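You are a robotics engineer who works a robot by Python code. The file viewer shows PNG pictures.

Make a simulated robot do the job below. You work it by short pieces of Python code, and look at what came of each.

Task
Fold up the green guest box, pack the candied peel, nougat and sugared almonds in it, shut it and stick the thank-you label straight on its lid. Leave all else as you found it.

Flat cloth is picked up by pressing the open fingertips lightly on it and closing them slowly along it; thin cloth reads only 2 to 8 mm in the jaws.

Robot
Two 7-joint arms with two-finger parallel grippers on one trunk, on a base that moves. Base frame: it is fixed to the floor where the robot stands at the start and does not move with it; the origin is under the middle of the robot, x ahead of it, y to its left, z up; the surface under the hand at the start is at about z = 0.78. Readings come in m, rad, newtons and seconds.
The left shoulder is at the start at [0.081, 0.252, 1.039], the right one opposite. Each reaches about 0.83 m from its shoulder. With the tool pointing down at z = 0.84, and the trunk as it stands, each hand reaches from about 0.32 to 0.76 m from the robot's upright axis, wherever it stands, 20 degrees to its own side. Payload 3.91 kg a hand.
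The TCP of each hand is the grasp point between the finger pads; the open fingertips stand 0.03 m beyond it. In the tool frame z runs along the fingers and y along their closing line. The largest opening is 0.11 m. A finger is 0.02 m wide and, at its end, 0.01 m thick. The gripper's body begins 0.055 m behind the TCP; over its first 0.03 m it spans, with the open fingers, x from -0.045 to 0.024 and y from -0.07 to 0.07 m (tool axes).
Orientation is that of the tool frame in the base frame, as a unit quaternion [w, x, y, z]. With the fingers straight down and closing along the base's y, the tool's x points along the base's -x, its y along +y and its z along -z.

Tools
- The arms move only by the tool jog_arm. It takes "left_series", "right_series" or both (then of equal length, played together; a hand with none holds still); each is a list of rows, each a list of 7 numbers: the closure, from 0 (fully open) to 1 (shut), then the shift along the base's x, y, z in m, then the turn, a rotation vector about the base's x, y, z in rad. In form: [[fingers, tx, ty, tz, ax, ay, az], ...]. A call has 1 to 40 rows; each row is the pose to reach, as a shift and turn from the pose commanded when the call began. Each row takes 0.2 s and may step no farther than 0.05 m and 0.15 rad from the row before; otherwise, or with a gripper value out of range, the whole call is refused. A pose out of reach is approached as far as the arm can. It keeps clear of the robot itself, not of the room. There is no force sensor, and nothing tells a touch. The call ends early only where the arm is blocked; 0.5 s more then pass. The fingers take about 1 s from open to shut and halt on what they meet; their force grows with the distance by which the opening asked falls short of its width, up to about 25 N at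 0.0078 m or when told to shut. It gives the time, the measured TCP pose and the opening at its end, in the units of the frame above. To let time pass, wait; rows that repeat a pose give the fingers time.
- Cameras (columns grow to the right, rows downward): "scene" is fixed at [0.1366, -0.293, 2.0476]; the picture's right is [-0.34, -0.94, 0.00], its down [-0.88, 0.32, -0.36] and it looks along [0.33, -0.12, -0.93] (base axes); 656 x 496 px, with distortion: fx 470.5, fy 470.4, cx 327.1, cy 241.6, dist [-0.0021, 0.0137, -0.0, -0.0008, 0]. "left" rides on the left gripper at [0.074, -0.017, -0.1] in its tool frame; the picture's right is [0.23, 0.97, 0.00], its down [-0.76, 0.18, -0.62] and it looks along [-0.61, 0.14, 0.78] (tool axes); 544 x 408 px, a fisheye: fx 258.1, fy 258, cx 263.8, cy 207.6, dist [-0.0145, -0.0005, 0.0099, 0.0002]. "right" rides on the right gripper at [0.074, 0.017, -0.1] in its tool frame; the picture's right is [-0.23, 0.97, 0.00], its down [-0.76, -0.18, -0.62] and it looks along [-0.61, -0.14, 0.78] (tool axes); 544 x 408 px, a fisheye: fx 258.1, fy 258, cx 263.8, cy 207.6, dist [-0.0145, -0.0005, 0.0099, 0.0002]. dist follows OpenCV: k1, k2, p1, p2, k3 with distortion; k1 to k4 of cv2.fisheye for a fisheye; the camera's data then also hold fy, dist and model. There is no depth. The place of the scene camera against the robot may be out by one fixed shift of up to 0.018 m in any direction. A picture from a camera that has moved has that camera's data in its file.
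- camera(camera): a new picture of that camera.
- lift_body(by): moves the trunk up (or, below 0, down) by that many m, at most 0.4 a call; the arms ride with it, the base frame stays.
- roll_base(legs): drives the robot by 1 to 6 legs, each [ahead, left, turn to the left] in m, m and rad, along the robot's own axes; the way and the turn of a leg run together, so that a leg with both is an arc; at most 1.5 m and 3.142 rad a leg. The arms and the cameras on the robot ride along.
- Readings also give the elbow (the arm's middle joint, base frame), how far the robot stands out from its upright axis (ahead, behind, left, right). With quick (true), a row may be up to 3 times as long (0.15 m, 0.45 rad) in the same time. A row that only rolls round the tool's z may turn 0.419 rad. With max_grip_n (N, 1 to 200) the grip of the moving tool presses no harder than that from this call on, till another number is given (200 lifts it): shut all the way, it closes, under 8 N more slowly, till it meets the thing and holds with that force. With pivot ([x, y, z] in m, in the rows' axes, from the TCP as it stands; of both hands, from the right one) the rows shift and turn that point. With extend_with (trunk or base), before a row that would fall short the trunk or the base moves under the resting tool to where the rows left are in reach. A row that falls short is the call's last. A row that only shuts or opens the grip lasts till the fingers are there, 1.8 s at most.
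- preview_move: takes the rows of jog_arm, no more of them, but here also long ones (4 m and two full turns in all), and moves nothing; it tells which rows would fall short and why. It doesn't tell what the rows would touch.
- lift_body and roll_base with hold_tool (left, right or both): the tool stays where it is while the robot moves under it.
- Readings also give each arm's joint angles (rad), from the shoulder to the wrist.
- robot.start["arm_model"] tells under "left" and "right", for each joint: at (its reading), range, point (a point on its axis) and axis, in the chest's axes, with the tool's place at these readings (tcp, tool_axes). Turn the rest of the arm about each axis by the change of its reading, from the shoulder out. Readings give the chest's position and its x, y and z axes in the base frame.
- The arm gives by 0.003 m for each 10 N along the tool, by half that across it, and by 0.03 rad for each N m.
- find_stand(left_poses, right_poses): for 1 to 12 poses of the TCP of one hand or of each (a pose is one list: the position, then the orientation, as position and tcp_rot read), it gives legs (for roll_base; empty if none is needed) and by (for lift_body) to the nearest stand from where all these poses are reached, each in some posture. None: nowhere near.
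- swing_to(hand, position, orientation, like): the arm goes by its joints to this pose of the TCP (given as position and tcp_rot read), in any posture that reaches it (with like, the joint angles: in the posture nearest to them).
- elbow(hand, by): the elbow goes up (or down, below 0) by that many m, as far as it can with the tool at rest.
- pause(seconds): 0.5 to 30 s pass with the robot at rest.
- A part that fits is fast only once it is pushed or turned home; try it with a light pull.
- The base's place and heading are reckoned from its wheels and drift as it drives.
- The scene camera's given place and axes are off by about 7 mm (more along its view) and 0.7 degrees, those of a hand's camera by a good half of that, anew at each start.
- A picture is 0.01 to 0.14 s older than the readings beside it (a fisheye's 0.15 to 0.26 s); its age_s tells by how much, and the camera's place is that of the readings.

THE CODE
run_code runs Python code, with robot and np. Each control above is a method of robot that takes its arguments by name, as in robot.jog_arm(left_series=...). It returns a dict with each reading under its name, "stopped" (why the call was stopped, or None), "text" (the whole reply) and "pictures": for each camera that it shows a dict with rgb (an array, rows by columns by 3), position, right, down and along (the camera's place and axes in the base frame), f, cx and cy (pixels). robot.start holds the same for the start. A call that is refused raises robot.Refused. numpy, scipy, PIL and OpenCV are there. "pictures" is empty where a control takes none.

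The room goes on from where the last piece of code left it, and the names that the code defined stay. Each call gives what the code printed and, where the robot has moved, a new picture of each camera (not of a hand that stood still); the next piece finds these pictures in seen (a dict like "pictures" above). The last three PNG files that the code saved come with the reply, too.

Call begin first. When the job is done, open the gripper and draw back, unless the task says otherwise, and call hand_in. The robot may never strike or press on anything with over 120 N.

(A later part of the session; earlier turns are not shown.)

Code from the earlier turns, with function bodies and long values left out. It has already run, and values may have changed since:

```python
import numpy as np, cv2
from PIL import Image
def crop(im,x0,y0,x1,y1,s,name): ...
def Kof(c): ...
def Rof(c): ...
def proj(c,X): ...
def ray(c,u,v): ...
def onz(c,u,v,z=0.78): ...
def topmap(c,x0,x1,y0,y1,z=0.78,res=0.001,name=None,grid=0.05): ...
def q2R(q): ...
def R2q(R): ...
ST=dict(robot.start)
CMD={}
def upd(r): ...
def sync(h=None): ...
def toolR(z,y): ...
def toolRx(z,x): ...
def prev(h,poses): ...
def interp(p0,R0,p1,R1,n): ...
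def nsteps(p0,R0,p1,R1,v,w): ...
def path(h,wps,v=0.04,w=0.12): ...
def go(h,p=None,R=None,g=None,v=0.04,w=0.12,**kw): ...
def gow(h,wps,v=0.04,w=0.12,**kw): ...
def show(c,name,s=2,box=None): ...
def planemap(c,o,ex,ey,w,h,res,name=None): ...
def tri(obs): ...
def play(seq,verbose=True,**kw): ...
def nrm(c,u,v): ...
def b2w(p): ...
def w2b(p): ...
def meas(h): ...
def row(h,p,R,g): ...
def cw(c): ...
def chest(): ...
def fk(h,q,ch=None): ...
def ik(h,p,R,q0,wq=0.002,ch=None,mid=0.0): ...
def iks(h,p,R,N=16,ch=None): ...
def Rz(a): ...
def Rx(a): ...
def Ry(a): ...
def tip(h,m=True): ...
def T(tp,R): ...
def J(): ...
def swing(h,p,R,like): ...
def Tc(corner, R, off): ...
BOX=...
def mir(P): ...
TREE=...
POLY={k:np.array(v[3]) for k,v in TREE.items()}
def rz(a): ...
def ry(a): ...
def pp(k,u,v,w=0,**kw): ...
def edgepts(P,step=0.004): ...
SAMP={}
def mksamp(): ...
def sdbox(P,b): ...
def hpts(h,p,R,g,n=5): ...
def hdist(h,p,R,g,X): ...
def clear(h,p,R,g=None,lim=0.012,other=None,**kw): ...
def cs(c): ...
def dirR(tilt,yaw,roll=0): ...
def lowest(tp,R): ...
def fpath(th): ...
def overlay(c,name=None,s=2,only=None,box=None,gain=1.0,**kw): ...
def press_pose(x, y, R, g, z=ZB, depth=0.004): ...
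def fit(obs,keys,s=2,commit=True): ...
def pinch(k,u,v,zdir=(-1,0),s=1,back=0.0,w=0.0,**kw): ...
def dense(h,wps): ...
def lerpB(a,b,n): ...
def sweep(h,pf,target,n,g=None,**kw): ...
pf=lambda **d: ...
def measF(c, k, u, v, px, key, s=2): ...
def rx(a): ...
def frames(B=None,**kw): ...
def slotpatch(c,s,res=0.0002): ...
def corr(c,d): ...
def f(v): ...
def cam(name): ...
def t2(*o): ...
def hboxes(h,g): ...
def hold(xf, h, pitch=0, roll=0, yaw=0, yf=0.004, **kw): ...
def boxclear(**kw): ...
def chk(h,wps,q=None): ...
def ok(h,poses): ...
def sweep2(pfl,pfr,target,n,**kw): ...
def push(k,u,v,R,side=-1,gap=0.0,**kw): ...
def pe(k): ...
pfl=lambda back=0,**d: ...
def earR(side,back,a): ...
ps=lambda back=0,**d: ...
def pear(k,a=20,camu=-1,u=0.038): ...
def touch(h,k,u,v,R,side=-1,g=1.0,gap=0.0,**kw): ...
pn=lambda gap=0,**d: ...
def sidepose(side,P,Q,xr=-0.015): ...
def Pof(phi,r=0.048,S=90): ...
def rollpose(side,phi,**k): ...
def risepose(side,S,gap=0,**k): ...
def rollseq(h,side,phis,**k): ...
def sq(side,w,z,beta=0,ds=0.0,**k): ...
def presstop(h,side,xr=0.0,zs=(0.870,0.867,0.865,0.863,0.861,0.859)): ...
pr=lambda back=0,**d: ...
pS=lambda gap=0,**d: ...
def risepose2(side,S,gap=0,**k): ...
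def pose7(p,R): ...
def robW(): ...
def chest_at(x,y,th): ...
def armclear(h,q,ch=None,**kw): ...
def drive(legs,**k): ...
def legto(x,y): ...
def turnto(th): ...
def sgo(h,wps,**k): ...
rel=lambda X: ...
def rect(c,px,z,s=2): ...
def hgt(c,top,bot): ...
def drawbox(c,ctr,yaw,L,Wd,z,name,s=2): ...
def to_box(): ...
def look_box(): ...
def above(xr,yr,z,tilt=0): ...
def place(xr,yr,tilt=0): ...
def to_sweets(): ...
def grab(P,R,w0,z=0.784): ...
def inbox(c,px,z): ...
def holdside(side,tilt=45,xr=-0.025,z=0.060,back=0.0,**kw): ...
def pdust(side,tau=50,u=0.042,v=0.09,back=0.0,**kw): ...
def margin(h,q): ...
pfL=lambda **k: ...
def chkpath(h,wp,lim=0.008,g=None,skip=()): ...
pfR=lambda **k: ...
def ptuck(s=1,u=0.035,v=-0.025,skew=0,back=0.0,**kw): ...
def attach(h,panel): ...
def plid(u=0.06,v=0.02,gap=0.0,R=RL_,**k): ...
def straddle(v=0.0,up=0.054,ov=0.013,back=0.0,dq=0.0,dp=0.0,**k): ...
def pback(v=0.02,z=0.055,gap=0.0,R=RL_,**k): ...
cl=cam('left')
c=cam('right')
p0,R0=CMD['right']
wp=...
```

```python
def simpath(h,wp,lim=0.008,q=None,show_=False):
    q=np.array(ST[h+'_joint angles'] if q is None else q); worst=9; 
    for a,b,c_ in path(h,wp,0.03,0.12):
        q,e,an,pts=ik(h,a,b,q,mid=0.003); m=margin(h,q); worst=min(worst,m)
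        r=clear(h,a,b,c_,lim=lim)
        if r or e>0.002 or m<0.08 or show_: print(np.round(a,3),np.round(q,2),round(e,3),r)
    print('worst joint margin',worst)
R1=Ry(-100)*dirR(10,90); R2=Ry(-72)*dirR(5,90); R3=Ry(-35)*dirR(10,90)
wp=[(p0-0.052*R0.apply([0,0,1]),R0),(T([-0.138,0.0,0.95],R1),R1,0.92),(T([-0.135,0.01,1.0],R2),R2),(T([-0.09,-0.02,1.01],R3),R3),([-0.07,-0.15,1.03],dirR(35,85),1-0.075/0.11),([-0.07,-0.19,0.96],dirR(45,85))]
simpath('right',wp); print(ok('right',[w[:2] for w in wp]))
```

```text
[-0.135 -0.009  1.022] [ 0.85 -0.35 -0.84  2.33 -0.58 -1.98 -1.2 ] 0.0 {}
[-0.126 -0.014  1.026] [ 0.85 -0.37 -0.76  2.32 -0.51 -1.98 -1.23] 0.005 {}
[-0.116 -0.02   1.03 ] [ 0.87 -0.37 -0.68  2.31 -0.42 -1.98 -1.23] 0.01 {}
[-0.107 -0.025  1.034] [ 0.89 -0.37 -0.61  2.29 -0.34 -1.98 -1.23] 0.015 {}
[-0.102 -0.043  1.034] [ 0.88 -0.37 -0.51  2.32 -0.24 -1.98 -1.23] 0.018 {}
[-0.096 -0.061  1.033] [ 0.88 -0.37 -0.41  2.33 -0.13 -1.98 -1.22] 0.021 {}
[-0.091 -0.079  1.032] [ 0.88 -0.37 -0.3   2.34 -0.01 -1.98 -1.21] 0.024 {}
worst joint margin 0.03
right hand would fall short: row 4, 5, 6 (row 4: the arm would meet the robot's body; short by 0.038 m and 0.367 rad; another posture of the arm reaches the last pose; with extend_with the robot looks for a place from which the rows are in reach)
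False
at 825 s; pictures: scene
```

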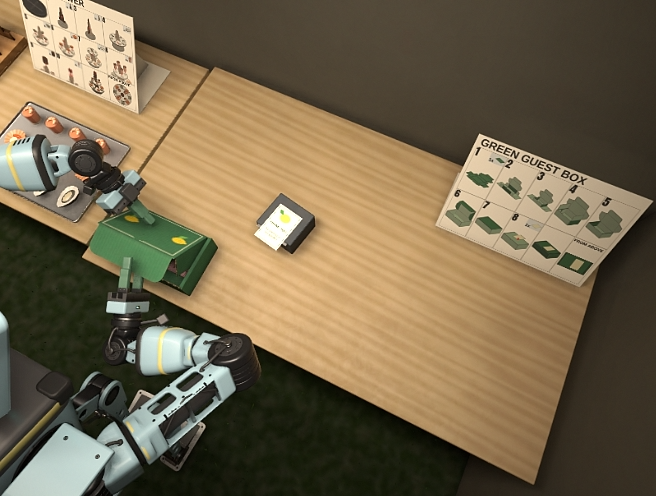

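```python
Rs=lambda ph,sg:Ry(-ph)*dirR(sg,90)
wp=[(p0-0.03*R0.apply([0,0,1]),R0),(T([-0.125,-0.07,0.948],Rs(105,45)),Rs(105,45)),(T([-0.125,-0.14,0.95],Rs(100,62)),Rs(100,62)),(T([-0.10,-0.16,0.95],Rs(50,55)),Rs(50,55),1-0.075/0.11),([-0.07,-0.19,0.96],dirR(45,85))]
simpath('right',wp); good=ok('right',[w[:2] for w in wp]); print(good)
```

```text
[-0.102 -0.186  0.961] [ 2.61  1.08 -2.51  2.27 -0.43  0.04  1.13] 0.0 {}
[-0.097 -0.187  0.961] [ 2.63  1.05 -2.5   2.24 -0.73  0.12  1.56] 0.0 {}
worst joint margin 0.05
True
at 825 s; pictures: scene
```

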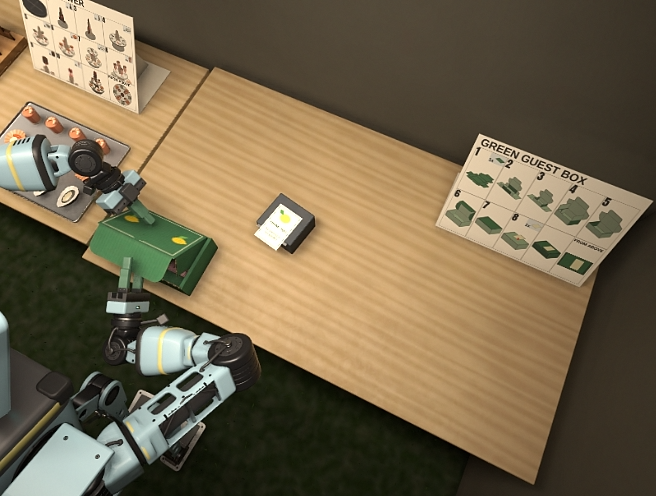

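```python
wp=[(p0-0.03*R0.apply([0,0,1]),R0),(T([-0.122,-0.08,0.948],Rs(103,35)),Rs(103,35)),(T([-0.115,-0.145,0.95],Rs(98,38)),Rs(98,38)),(T([-0.075,-0.165,0.95],Rs(75,35)),Rs(75,35)),(T([-0.06,-0.17,0.94],Rs(35,35)),Rs(35,35),1-0.075/0.11),([-0.06,-0.19,0.96],dirR(42,85))]
simpath('right',wp,show_=True); good=ok('right',[w[:2] for w in wp]); print(good)
```

```text
[-0.139 -0.05   0.937] [ 1.31  0.54 -1.78  2.24 -1.13 -1.42 -0.03] 0.0 {}
[-0.141 -0.065  0.939] [ 1.17  0.66 -1.62  2.29 -1.16 -1.19 -0.04] 0.0 {}
[-0.144 -0.081  0.941] [ 1.1   0.77 -1.52  2.34 -1.15 -1.01 -0.02] 0.0 {}
[-0.146 -0.097  0.942] [ 1.05  0.87 -1.44  2.37 -1.15 -0.85  0.04] 0.0 {}
[-0.143 -0.119  0.944] [ 1.01  0.95 -1.36  2.4  -1.14 -0.77  0.09] 0.0 {}
[-0.141 -0.141  0.945] [ 0.97  1.04 -1.29  2.41 -1.14 -0.69  0.17] 0.0 {}
[-0.138 -0.163  0.947] [ 0.94  1.12 -1.22  2.42 -1.16 -0.63  0.26] 0.0 {}
[-0.128 -0.168  0.949] [ 0.98  1.14 -1.21  2.45 -0.92 -0.61  0.17] 0.0 {}
[-0.119 -0.173  0.952] [ 1.05  1.16 -1.21  2.46 -0.69 -0.61  0.08] 0.0 {}
[-0.109 -0.178  0.954] [ 1.13  1.17 -1.21  2.47 -0.45 -0.62  0.  ] 0.0 {}
[-0.099 -0.182  0.956] [ 1.22  1.18 -1.22  2.47 -0.21 -0.63 -0.08] 0.0 {}
[-0.095 -0.183  0.957] [ 1.3   1.19 -1.23  2.47  0.05 -0.64 -0.17] 0.0 {}
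[-0.091 -0.184  0.958] [ 1.38  1.18 -1.24  2.45  0.3  -0.67 -0.27] 0.0 {}
[-0.086 -0.185  0.958] [ 1.45  1.17 -1.23  2.43  0.55 -0.7  -0.36] 0.0 {}
[-0.082 -0.186  0.959] [ 1.5   1.15 -1.22  2.39  0.78 -0.75 -0.44] 0.0 {}
[-0.078 -0.186  0.96 ] [ 1.54  1.13 -1.19  2.34  0.98 -0.8  -0.52] 0.0 {}
[-0.074 -0.187  0.96 ] [ 1.57  1.1  -1.17  2.28  1.16 -0.88 -0.58] 0.0 {}
[-0.072 -0.188  0.96 ] [ 1.58  1.08 -1.15  2.23  1.29 -0.92 -0.61] 0.0 {}
[-0.069 -0.188  0.96 ] [ 1.58  1.06 -1.13  2.17  1.41 -0.96 -0.63] 0.0 {}
[-0.067 -0.189  0.96 ] [ 1.59  1.03 -1.11  2.12  1.52 -1.01 -0.64] 0.0 {}
[-0.065 -0.189  0.96 ] [ 1.59  1.01 -1.09  2.06  1.62 -1.06 -0.65] 0.0 {}
[-0.062 -0.19   0.96 ] [ 1.59  0.98 -1.08  1.99  1.71 -1.11 -0.65] 0.0 {}
[-0.06 -0.19  0.96] [ 1.59  0.95 -1.07  1.93  1.79 -1.16 -0.65] 0.0 {}
worst joint margin 0.04
True
at 825 s; pictures: scene
```

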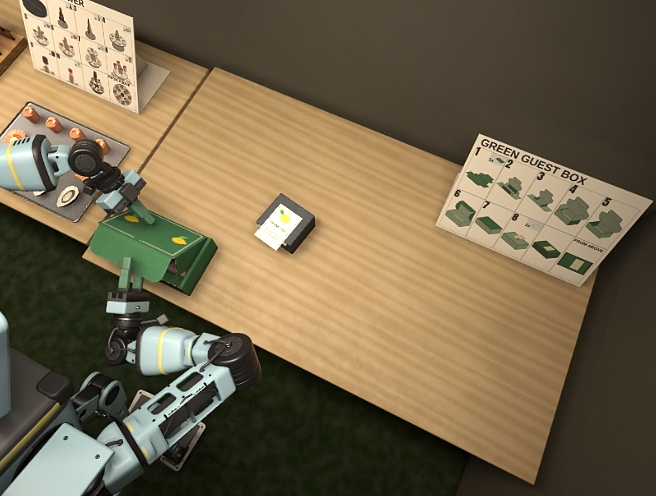

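```python
gow('right',wp,v=0.025,w=0.1); print(ST['right_joint angles'],b2w(ST['right_elbow']))
c=cam('right'); overlay(c,'a.png',s=3,box=(120,0,480,290),gain=1.6); 
im=cv2.resize(np.clip((c['rgb']/255.)**0.7*255,0,255).astype(np.uint8),None,fx=3,fy=3,interpolation=cv2.INTER_CUBIC)[0:870,360:1440]; Image.fromarray(im).save('a0.png')
```

```text
right at [-0.0591 -0.1905  0.9595] err mm [ 0.9 -0.5 -0.5] ang [0.002 0.004 0.001] open 0.0753
[2.26, 0.969, -1.972, 1.911, 2.182, -0.766, -0.876] [-0.2766 -0.534   1.1717]
at 831 s; pictures: scene, right, a.png, a0.png
```

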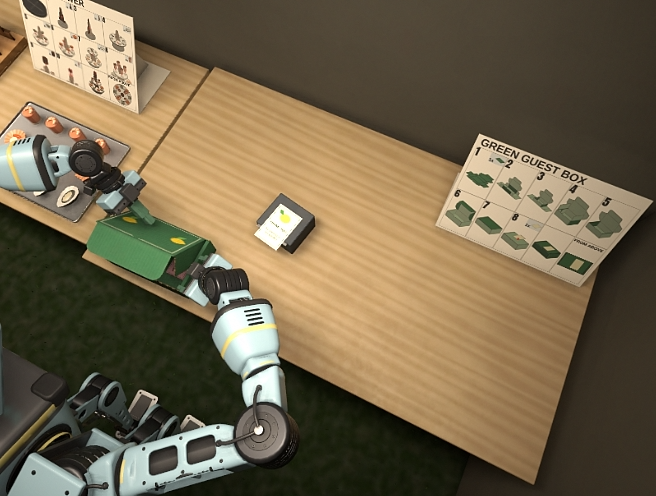

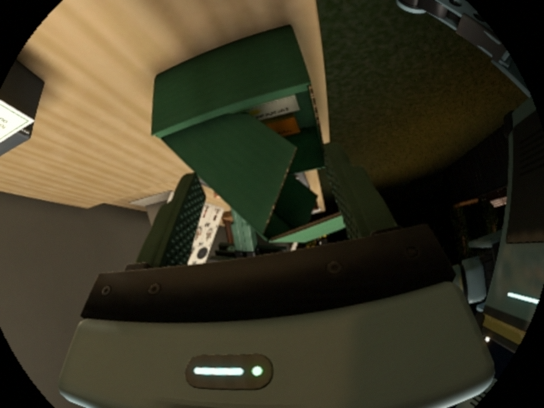

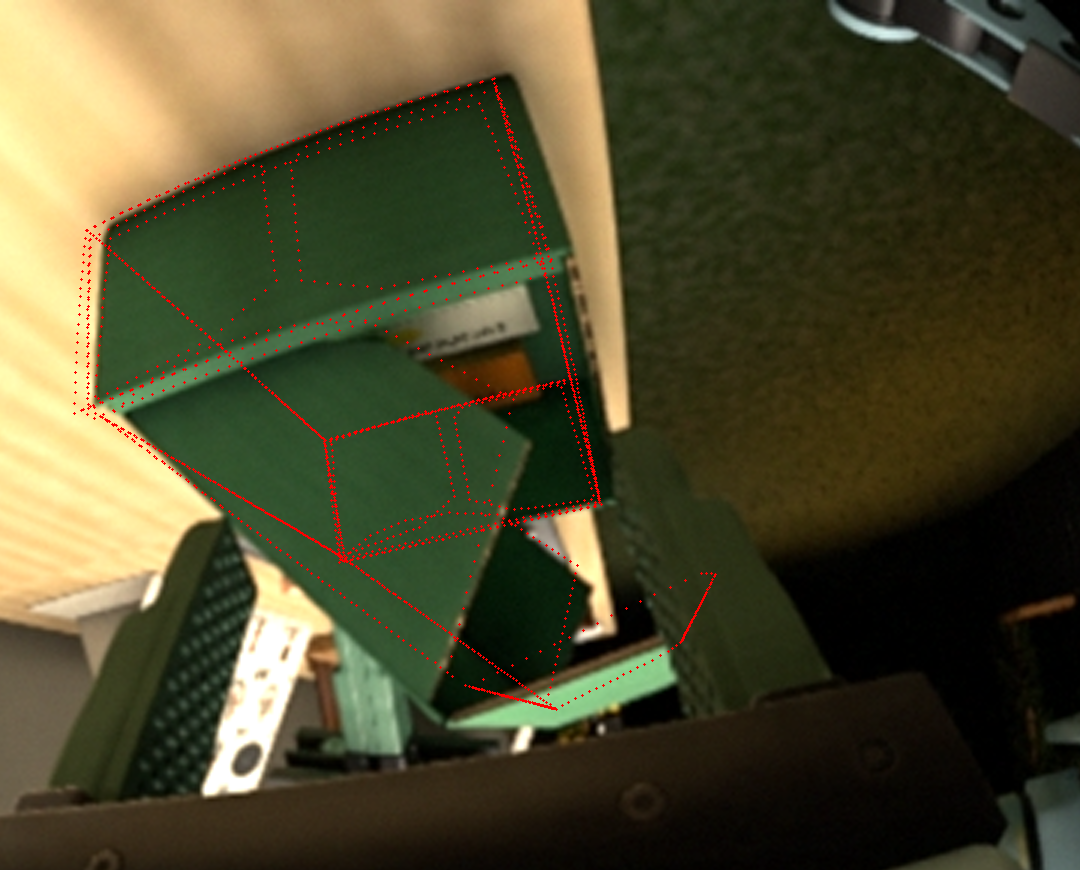

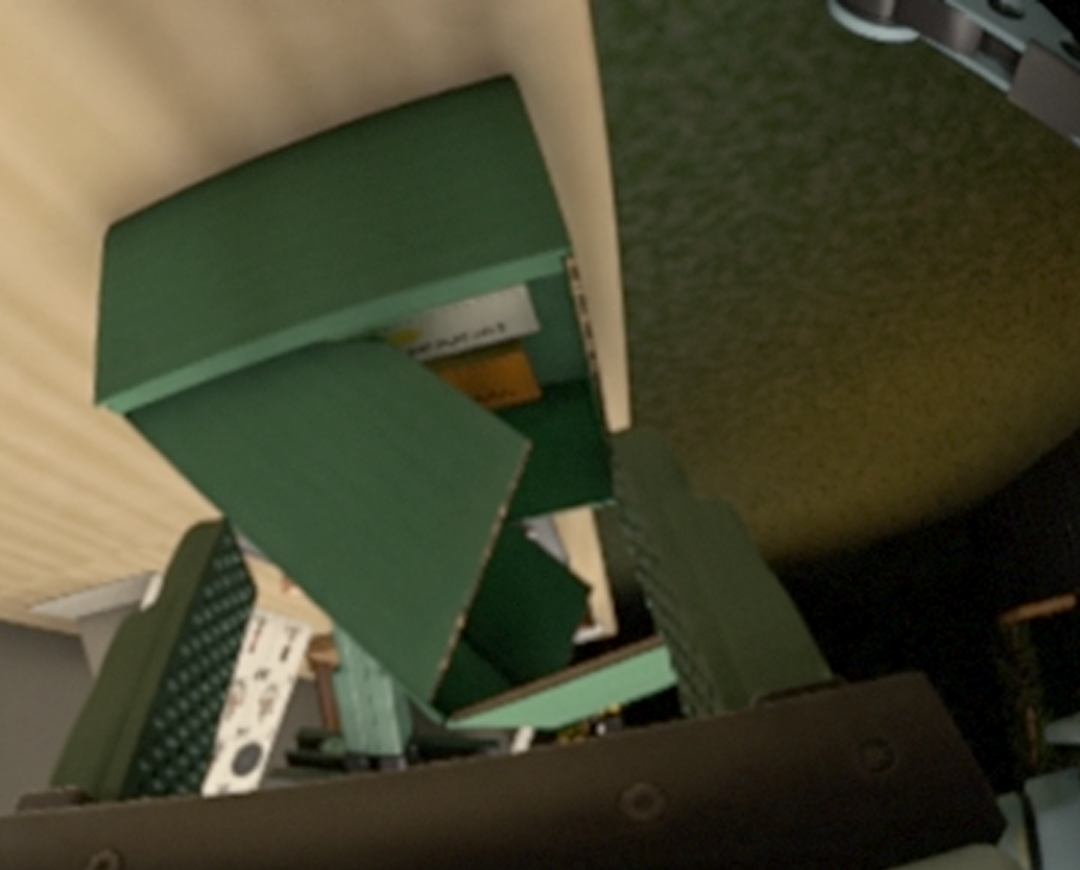

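```python
cA=c; lA=cam('left'); upd(robot.pause(seconds=2.0)); c=cam('right'); cl=cam('left')
def shift(a,b,box):
    A=cv2.cvtColor(a['rgb'],cv2.COLOR_RGB2GRAY)[box[1]:box[3],box[0]:box[2]].astype(np.float32); B=cv2.cvtColor(b['rgb'],cv2.COLOR_RGB2GRAY)[box[1]:box[3],box[0]:box[2]].astype(np.float32)
    return cv2.phaseCorrelate(A,B,cv2.createHanningWindow(A.shape[::-1],cv2.CV_32F))
print(shift(cA,c,(140,15,320,150)),shift(lA,cl,(180,40,340,150)))
im=cv2.resize(np.clip((c['rgb']/255.)**0.7*255,0,255).astype(np.uint8),None,fx=3,fy=3,interpolation=cv2.INTER_CUBIC)[0:870,360:1440]; Image.fromarray(im).save('a0.png')
overlay(cl,'l.png',s=2,gain=1.3)
```

```text
((-0.9252736368888463, 0.46781796305599244), 0.9187172399136264) ((-0.078071400291293, 0.21425840654861616), 0.959086412191391)
at 833 s; pictures: scene, a0.png, l.png
```

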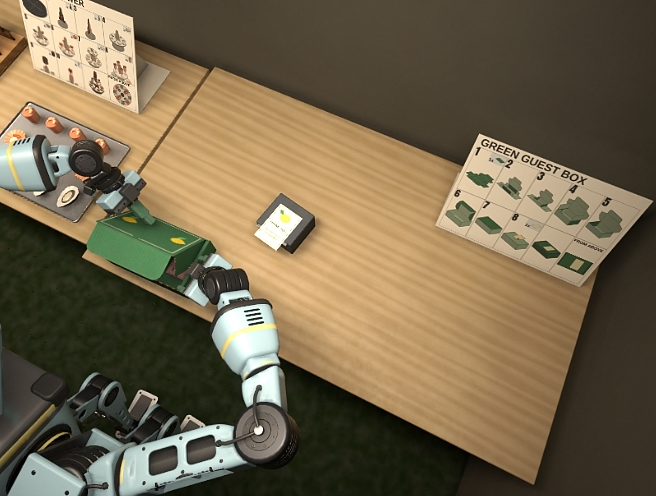

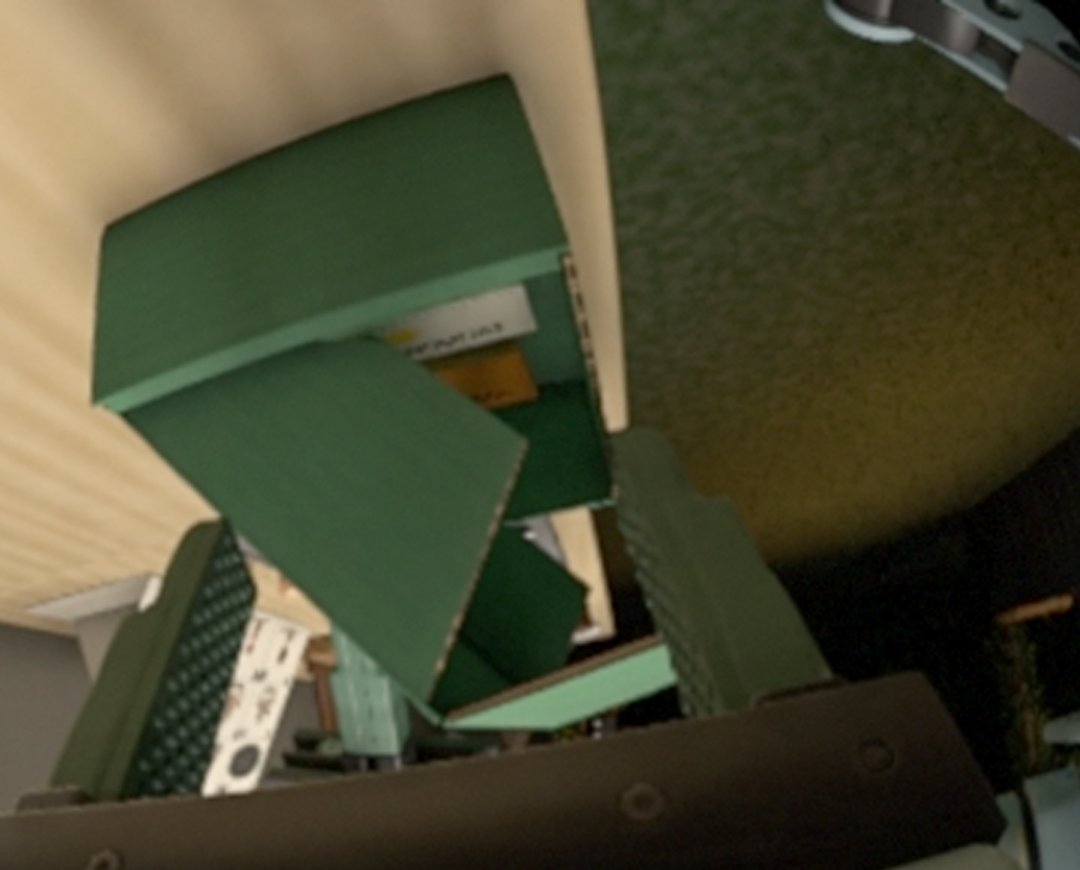

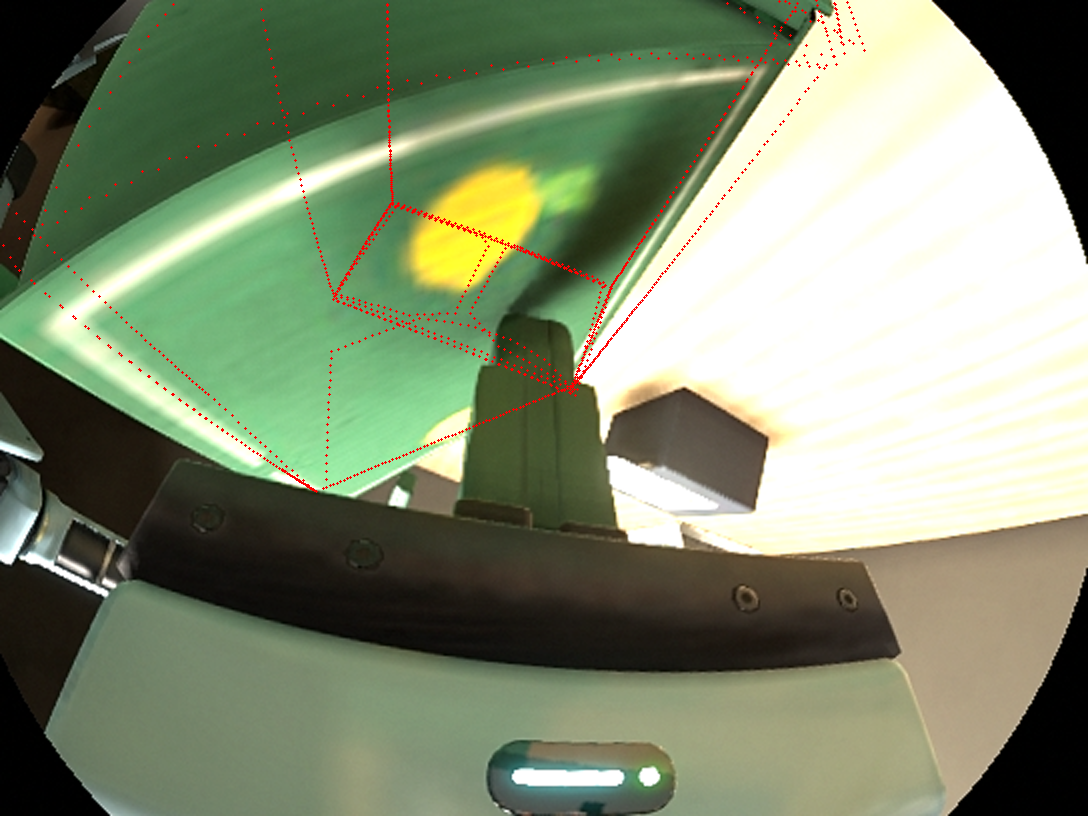

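```python
def setlid(L):
    TREE['tuck']=('lid',(L,0),0,TREE['tuck'][3]); POLY['lid'][1:3,0]=L
    SAMP['lid'][:,0]*=L/SAMP['lid'][:,0].max()
ob=[(c,'base',(0.078,-0.1214,-0.0014),(464,229)),(c,'base',(-0.078,-0.1214,-0.0014),(870,74)),(c,'base',(0.078,-0.1214,0.0814),(452,404)),(c,'base',(-0.078,-0.1214,0.0814),(928,248)),
(c,'DR',(0.069,0.118),(886,443)),(c,'DR',(0,0.146),(790,700)),(c,'DR',(0,0.002),(485,413)),(c,'DL',(0.069,-0.118),(946,588)),(c,'tuck',(0,-0.108),(802,719)),(c,'tuck',(0.056,-0.105),(1017,641)),(c,'base',(-0.078,0.1214,0.0814),(972,503)),
(cl,'lid',(0,0.111,-0.0014),(795*1.5,40*1.5))]
for L in (0.152,0.150,0.148):
    setlid(L); kw=fit(ob,['x','y','yaw','K','lid','tuck'],s=3,commit=False)
```

```text
{'x': -0.027, 'y': -0.0128, 'yaw': 1.4315, 'K': 92.0798, 'lid': 37.4712, 'tuck': 63.0226} res px [-1.7 -1.9 -0.7 -2.5 -1.4  3.   0.9  2.  -0.6 -1.7  0.7  3.9 -1.8  1.6  2.1 -0.9  3.2  2.8  0.7 -0.3  3.   0.2  1.8 -0. ]
{'x': -0.0268, 'y': -0.0127, 'yaw': 1.3044, 'K': 92.4607, 'lid': 37.0138, 'tuck': 61.4981} res px [-1.7 -2.  -0.5 -2.3 -1.4  2.9  1.1  2.1  0.1 -1.6  1.3  3.9 -1.4  1.4  2.1 -0.8  1.8  1.1  0.  -0.   2.7  0.3  1.5  0. ]
{'x': -0.0266, 'y': -0.0126, 'yaw': 1.1758, 'K': 92.8401, 'lid': 36.557, 'tuck': 60.0047} res px [-1.7 -2.1 -0.4 -2.2 -1.4  2.9  1.2  2.3  0.8 -1.5  1.8  4.  -1.   1.1  2.2 -0.7  0.5 -0.6 -0.7  0.3  2.4  0.4  1.3  0.1]
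at 833 s; pictures: none, as the robot has not moved
```

```python
setlid(0.149); BOX.update(x=-0.0267,y=-0.0127,yaw=1.2,K=92.6,lid=36.8,tuck=60.5)
def strad(skew=12,**k):
    p,R,g=straddle(**k); tp=p+R.apply([0,0,0.03]); R2=R*Ry(-skew)
    if R2.apply([0,0,1])[1]<0: R2=R*Ry(skew)
    return T(tp-0.01*np.sin(np.radians(skew))*R.apply([0,0,1]),R2),R2,g
s1=strad(back=0.03,dq=0.005); s2=strad(back=0.004,dq=0.005)
print(s1[0],s1[1].apply([0,0,1]),s1[2])
wp=[([-0.08,-0.17,1.05],dirR(30,88)),(s1[0]+[0,-0.03,0.02],s1[1],s1[2]),s1]
simpath('right',wp+[s2],lim=0.008)
sgo('right',wp,v=0.025)
c=cam('right'); overlay(c,'a.png',s=2,gain=1.4)
```

```text
[-0.0637 -0.0197  1.0277] [-0.0396  0.2071 -0.9775] 0.3684330955467561
[-0.065 -0.02   1.002] [ 2.12  0.31 -1.53  1.64  1.75 -1.44 -0.27] 0.0 {'lid': (7.3, 'tip-'), 'tuck': (4.2, 'tip+')}
worst joint margin 0.5
right at [-0.0638 -0.0191  1.028 ] err mm [-0.1  0.6  0.3] ang [-0.003 -0.002 -0.   ] open 0.0692
at 835 s; pictures: scene, right, a.png
```

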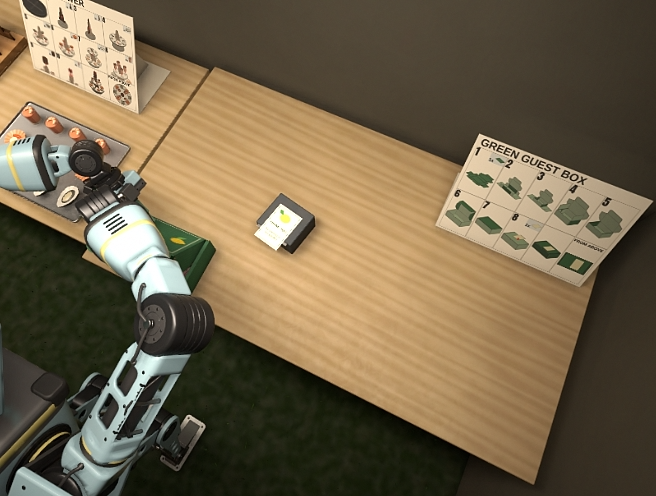

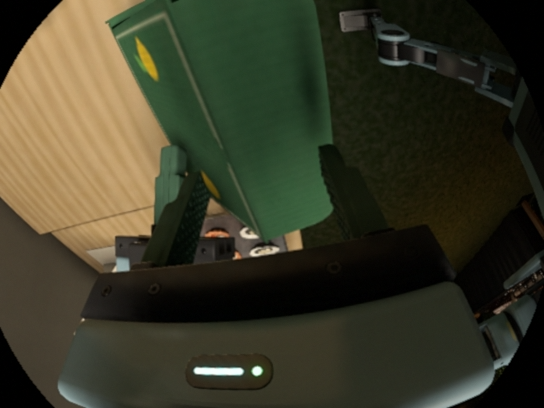

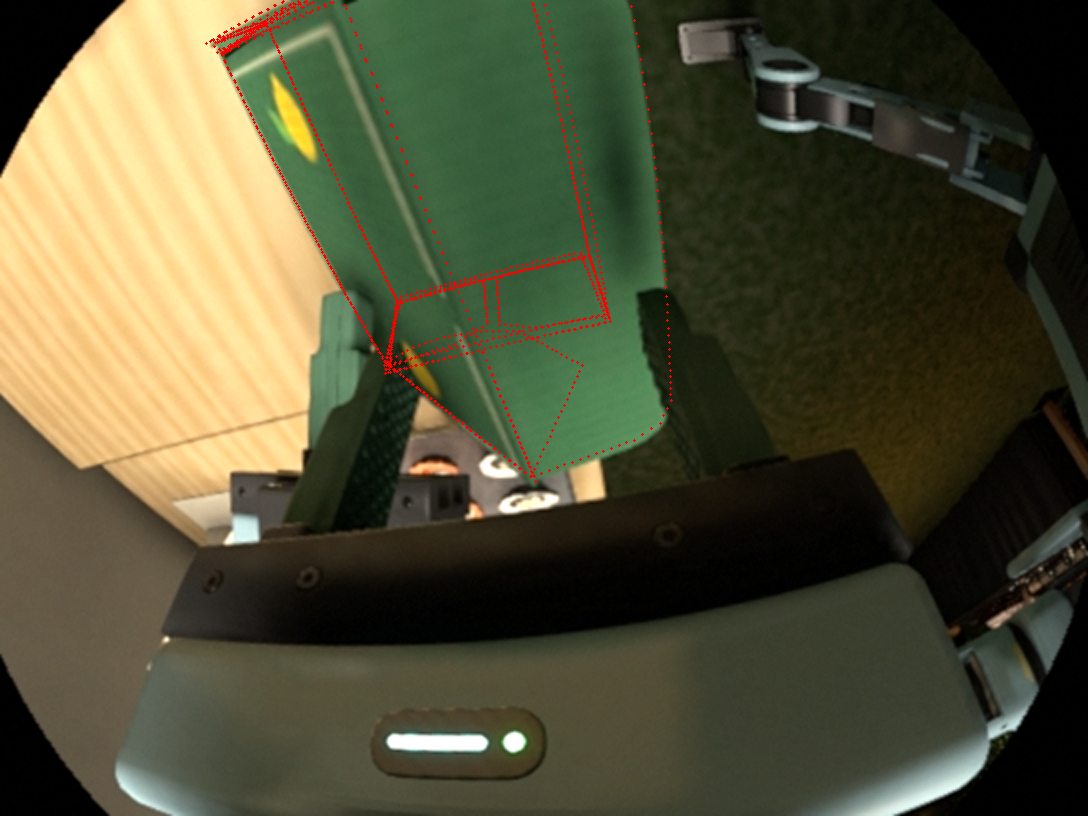

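```python
def rows(states,rep=1,**k):
    out=[]
    for st in states: out+=[strad(**k,**st)]*rep
    return out
def go_strad(tg,n,rep=1,**k):
    st={a:BOX[a] for a in tg}; seq=rows(lerpB(st,tg,n),rep,**k)
    assert ok('right',[s[:2] for s in seq[::max(1,len(seq)//6)]]+[seq[-1][:2]])
    play({'right':seq}); BOX.update(tg)
gow('right',[s2],v=0.012); play({'right':[strad()]*3})
go_strad(dict(lid=42,tuck=76),8)
c=cam('right'); overlay(c,'a.png',s=2,gain=1.4); cl=cam('left'); overlay(cl,'l.png',s=2,gain=1.3)
```

```text
right at [-0.0641 -0.0197  1.0004] err mm [ 0.6  0.  -1.3] ang [-0.003 -0.002 -0.   ] open 0.0692
right at [-0.0656 -0.0194  0.9962] err mm [ 1.2  0.4 -1.1] ang [-0.001  0.001 -0.   ] open 0.0644
right at [-0.0852 -0.0198  0.9795] err mm [-0.6  0.3  0.6] ang [ 0.001  0.002 -0.002] open 0.0605
at 839 s; pictures: scene, right, a.png, l.png
```

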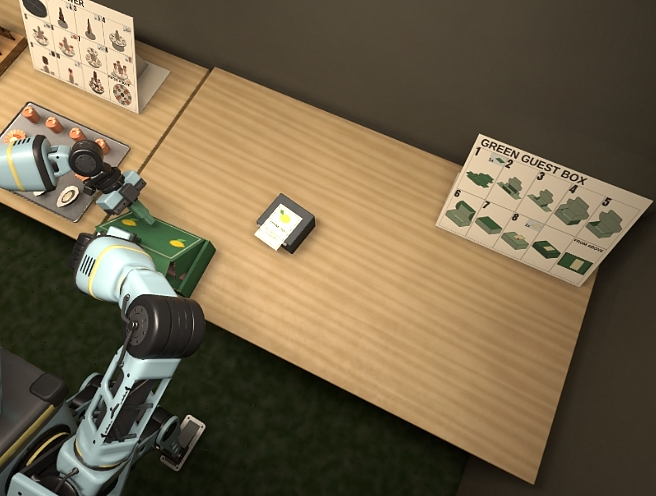

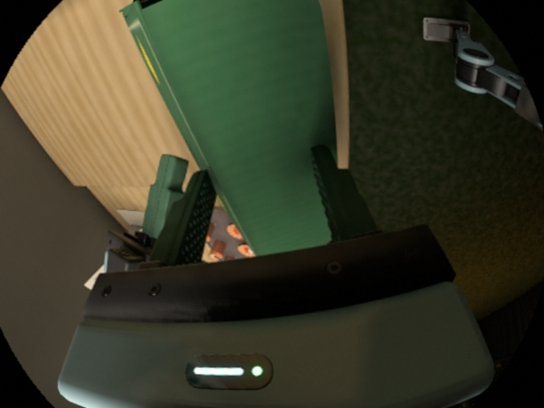

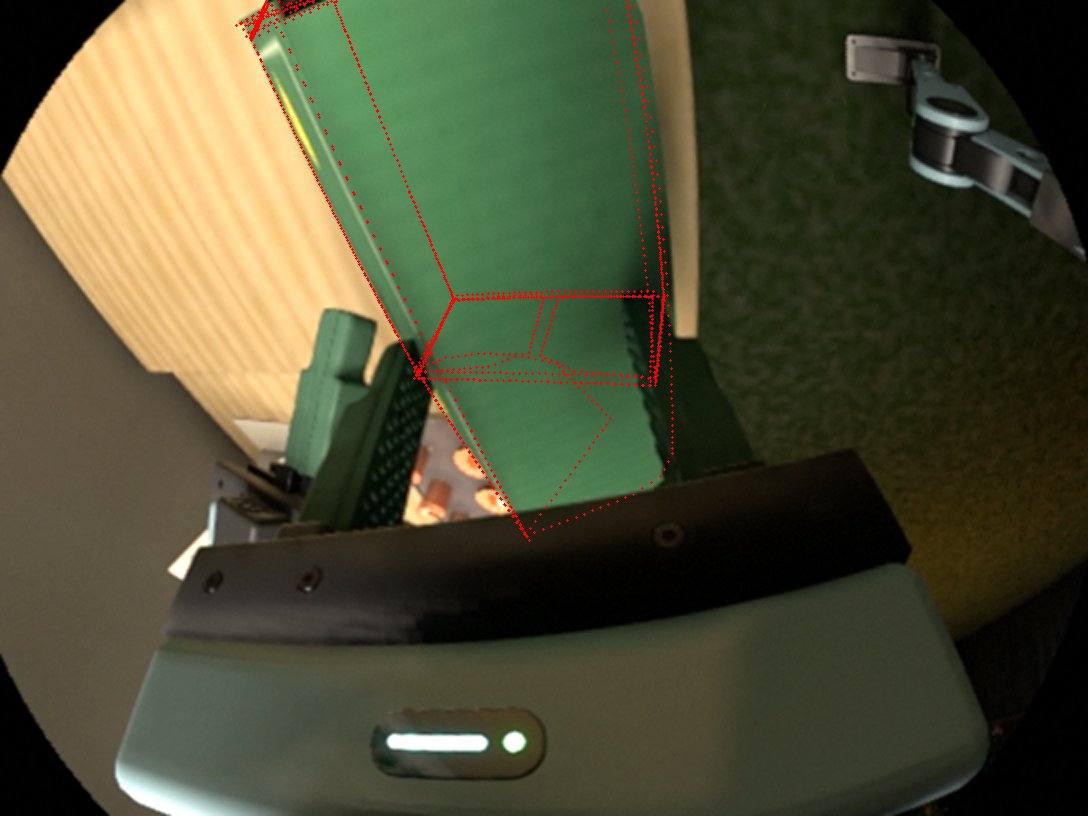

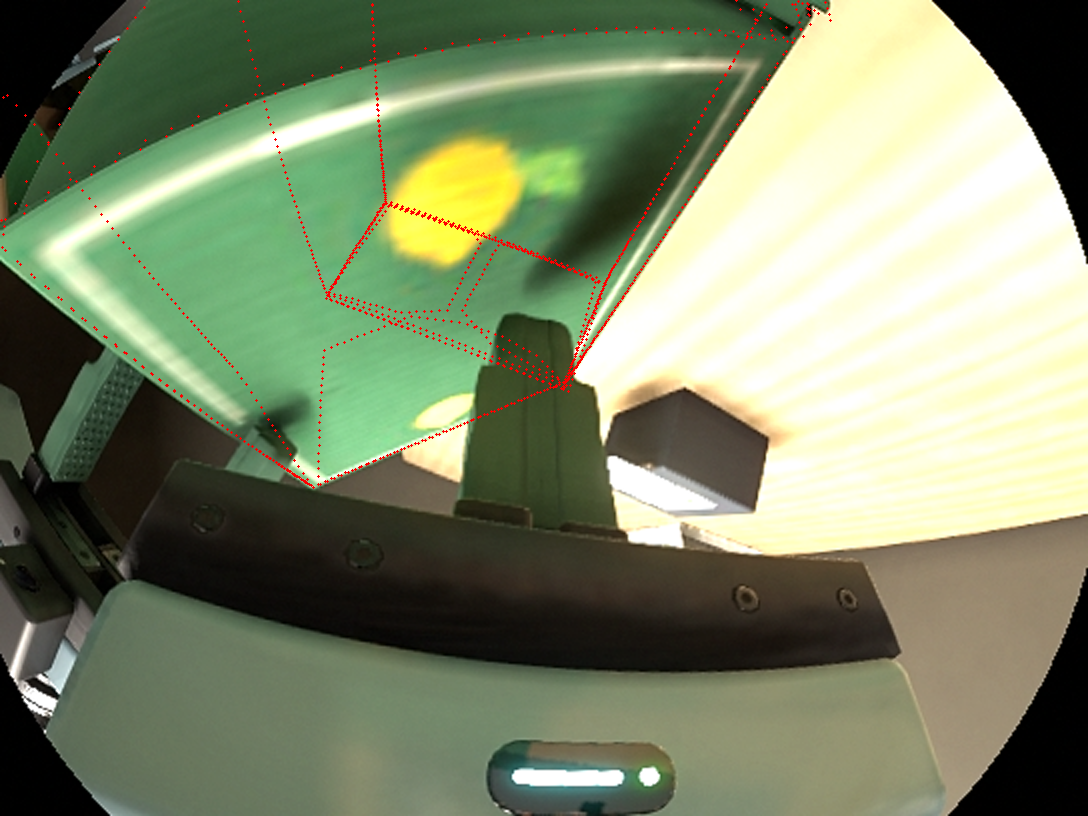

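```python
for z in (0.055,0.045):
    pb=pback(v=0.0,z=z); print(z,clear('left',*pb,1.0,lim=0.02),[clear('left',*pb,1.0,lim=0.012,K=88,lid=l) for l in (55,)])
pb=pback(v=0.0,z=0.05,gap=0.004)
p0,R0=CMD['left']
wp=[(p0+[0.02,0,0.012],R0),([pb[0][0]+0.012,0.02,0.91],R0),(pb[0]+[0.008,0,0],R0),pb]
simpath('left',wp,lim=0.003); sgo('left',wp,v=0.015)
cl=cam('left'); overlay(cl,'l.png',s=2,gain=1.3)
```

```text
0.055 {'K': (0.3, 'tip-'), 'lid': (3.0, 'root-')} [{'K': (-3.7, 'tip-'), 'lid': (-3.1, 'root-')}]
0.045 {'K': (0.2, 'tip-'), 'lid': (1.4, 'body')} [{'K': (-2.6, 'tip-'), 'lid': (-0.6, 'root-')}]
worst joint margin 0.56
left at [0.0717 0.0058 0.8577] err mm [ 2.1 -0.6  1.6] ang [0.002 0.002 0.001] open 0.0002
at 842 s; pictures: scene, left, l.png
```

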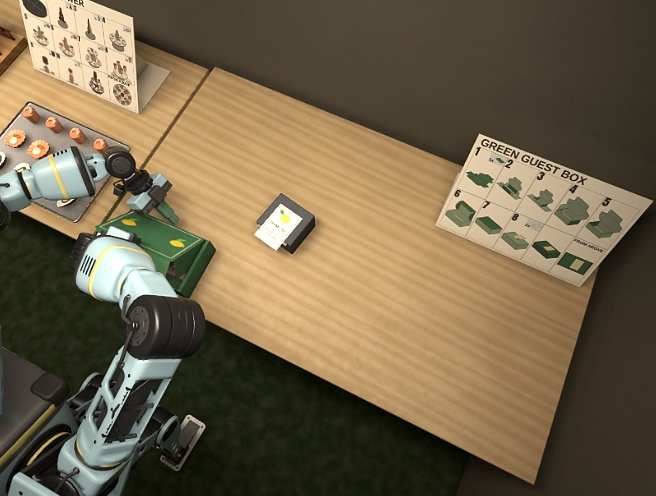

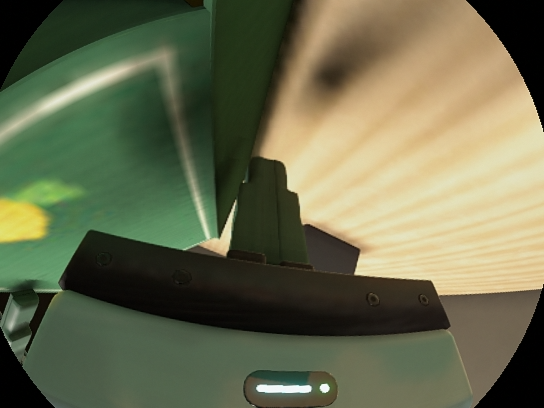

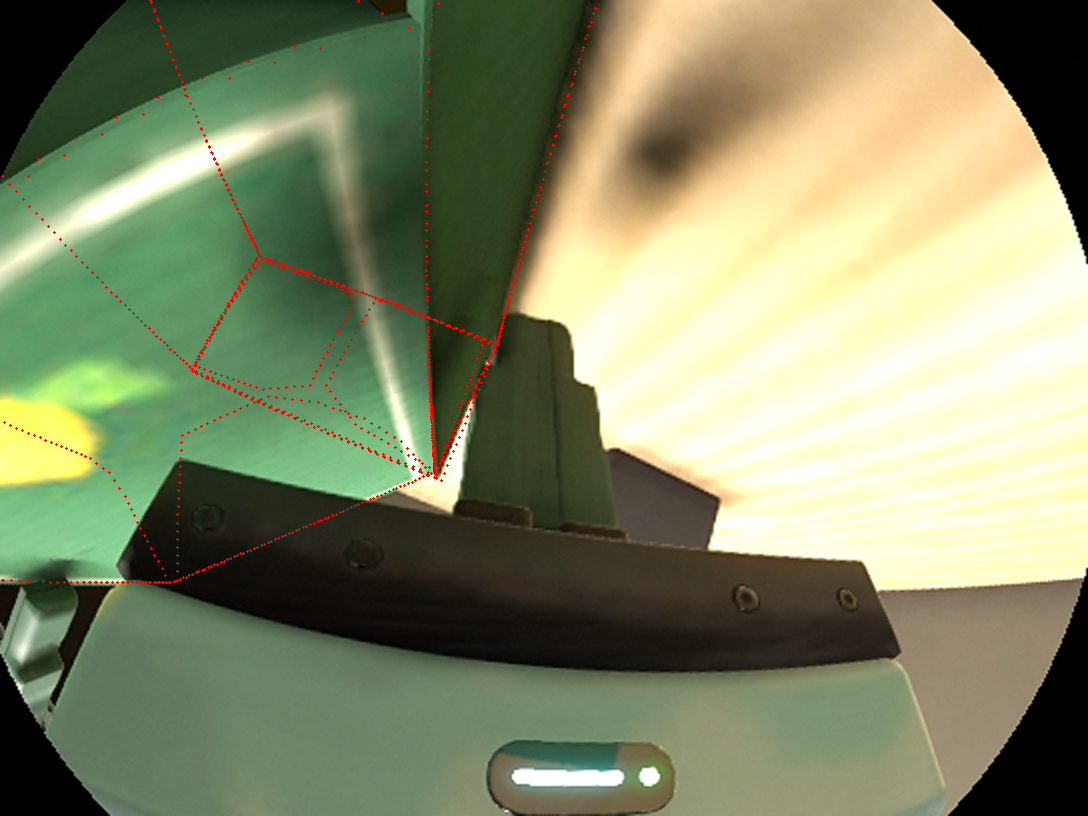

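```python
go('left',CMD['left'][0]+[-0.0058,0,0],v=0.003)
for st in (dict(lid=50,tuck=106),dict(lid=55,tuck=108),dict(lid=58,tuck=108),dict(lid=61,tuck=108)):
    print(st,np.round((pp('tuck',0.072,0,-0.0014,**st)-pp('F',0.079,0,0.0014))*1000,1),clear('right',*strad(**st),lim=0.01,**st))
go_strad(dict(lid=47,tuck=95),8); go_strad(dict(lid=54,tuck=108),8)
c=cam('right'); overlay(c,'a.png',s=2,gain=1.6); cl=cam('left'); overlay(cl,'l.png',s=2,gain=1.3)
im=cv2.resize(np.clip((c['rgb']/255.)**0.6*255,0,255).astype(np.uint8),None,fx=3,fy=3,interpolation=cv2.INTER_CUBIC)[0:870,360:1440]; Image.fromarray(im).save('a0.png')
```

```text
left at [0.0643 0.0058 0.8567] err mm [ 0.5 -0.6  0.6] ang [0.002 0.002 0.001] open 0.0002
{'lid': 50, 'tuck': 106} [ 4.1  0.1 23.9] {'lid': (0.3, 'tip-'), 'tuck': (0.3, 'tip-')}
{'lid': 55, 'tuck': 108} [ 4.9  0.1 10.4] {'lid': (0.3, 'tip-'), 'tuck': (0.3, 'tip-')}
{'lid': 58, 'tuck': 108} [4.6 0.1 2.8] {'lid': (0.3, 'tip-'), 'tuck': (0.3, 'tip-')}
{'lid': 61, 'tuck': 108} [ 4.7  0.1 -4.9] {'F': (4.2, 'tip+'), 'lid': (0.3, 'tip-'), 'tuck': (0.3, 'tip-')}
right at [-0.0973 -0.0209  0.9547] err mm [-0.2 -0.5 -1.1] ang [0.003 0.005 0.003] open 0.0564
right at [-0.1059 -0.0211  0.9287] err mm [-0.1 -0.5 -1.2] ang [ 0.     0.009 -0.001] open 0.0543
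at 847 s; pictures: scene, right, left, a.png, l.png, a0.png
```

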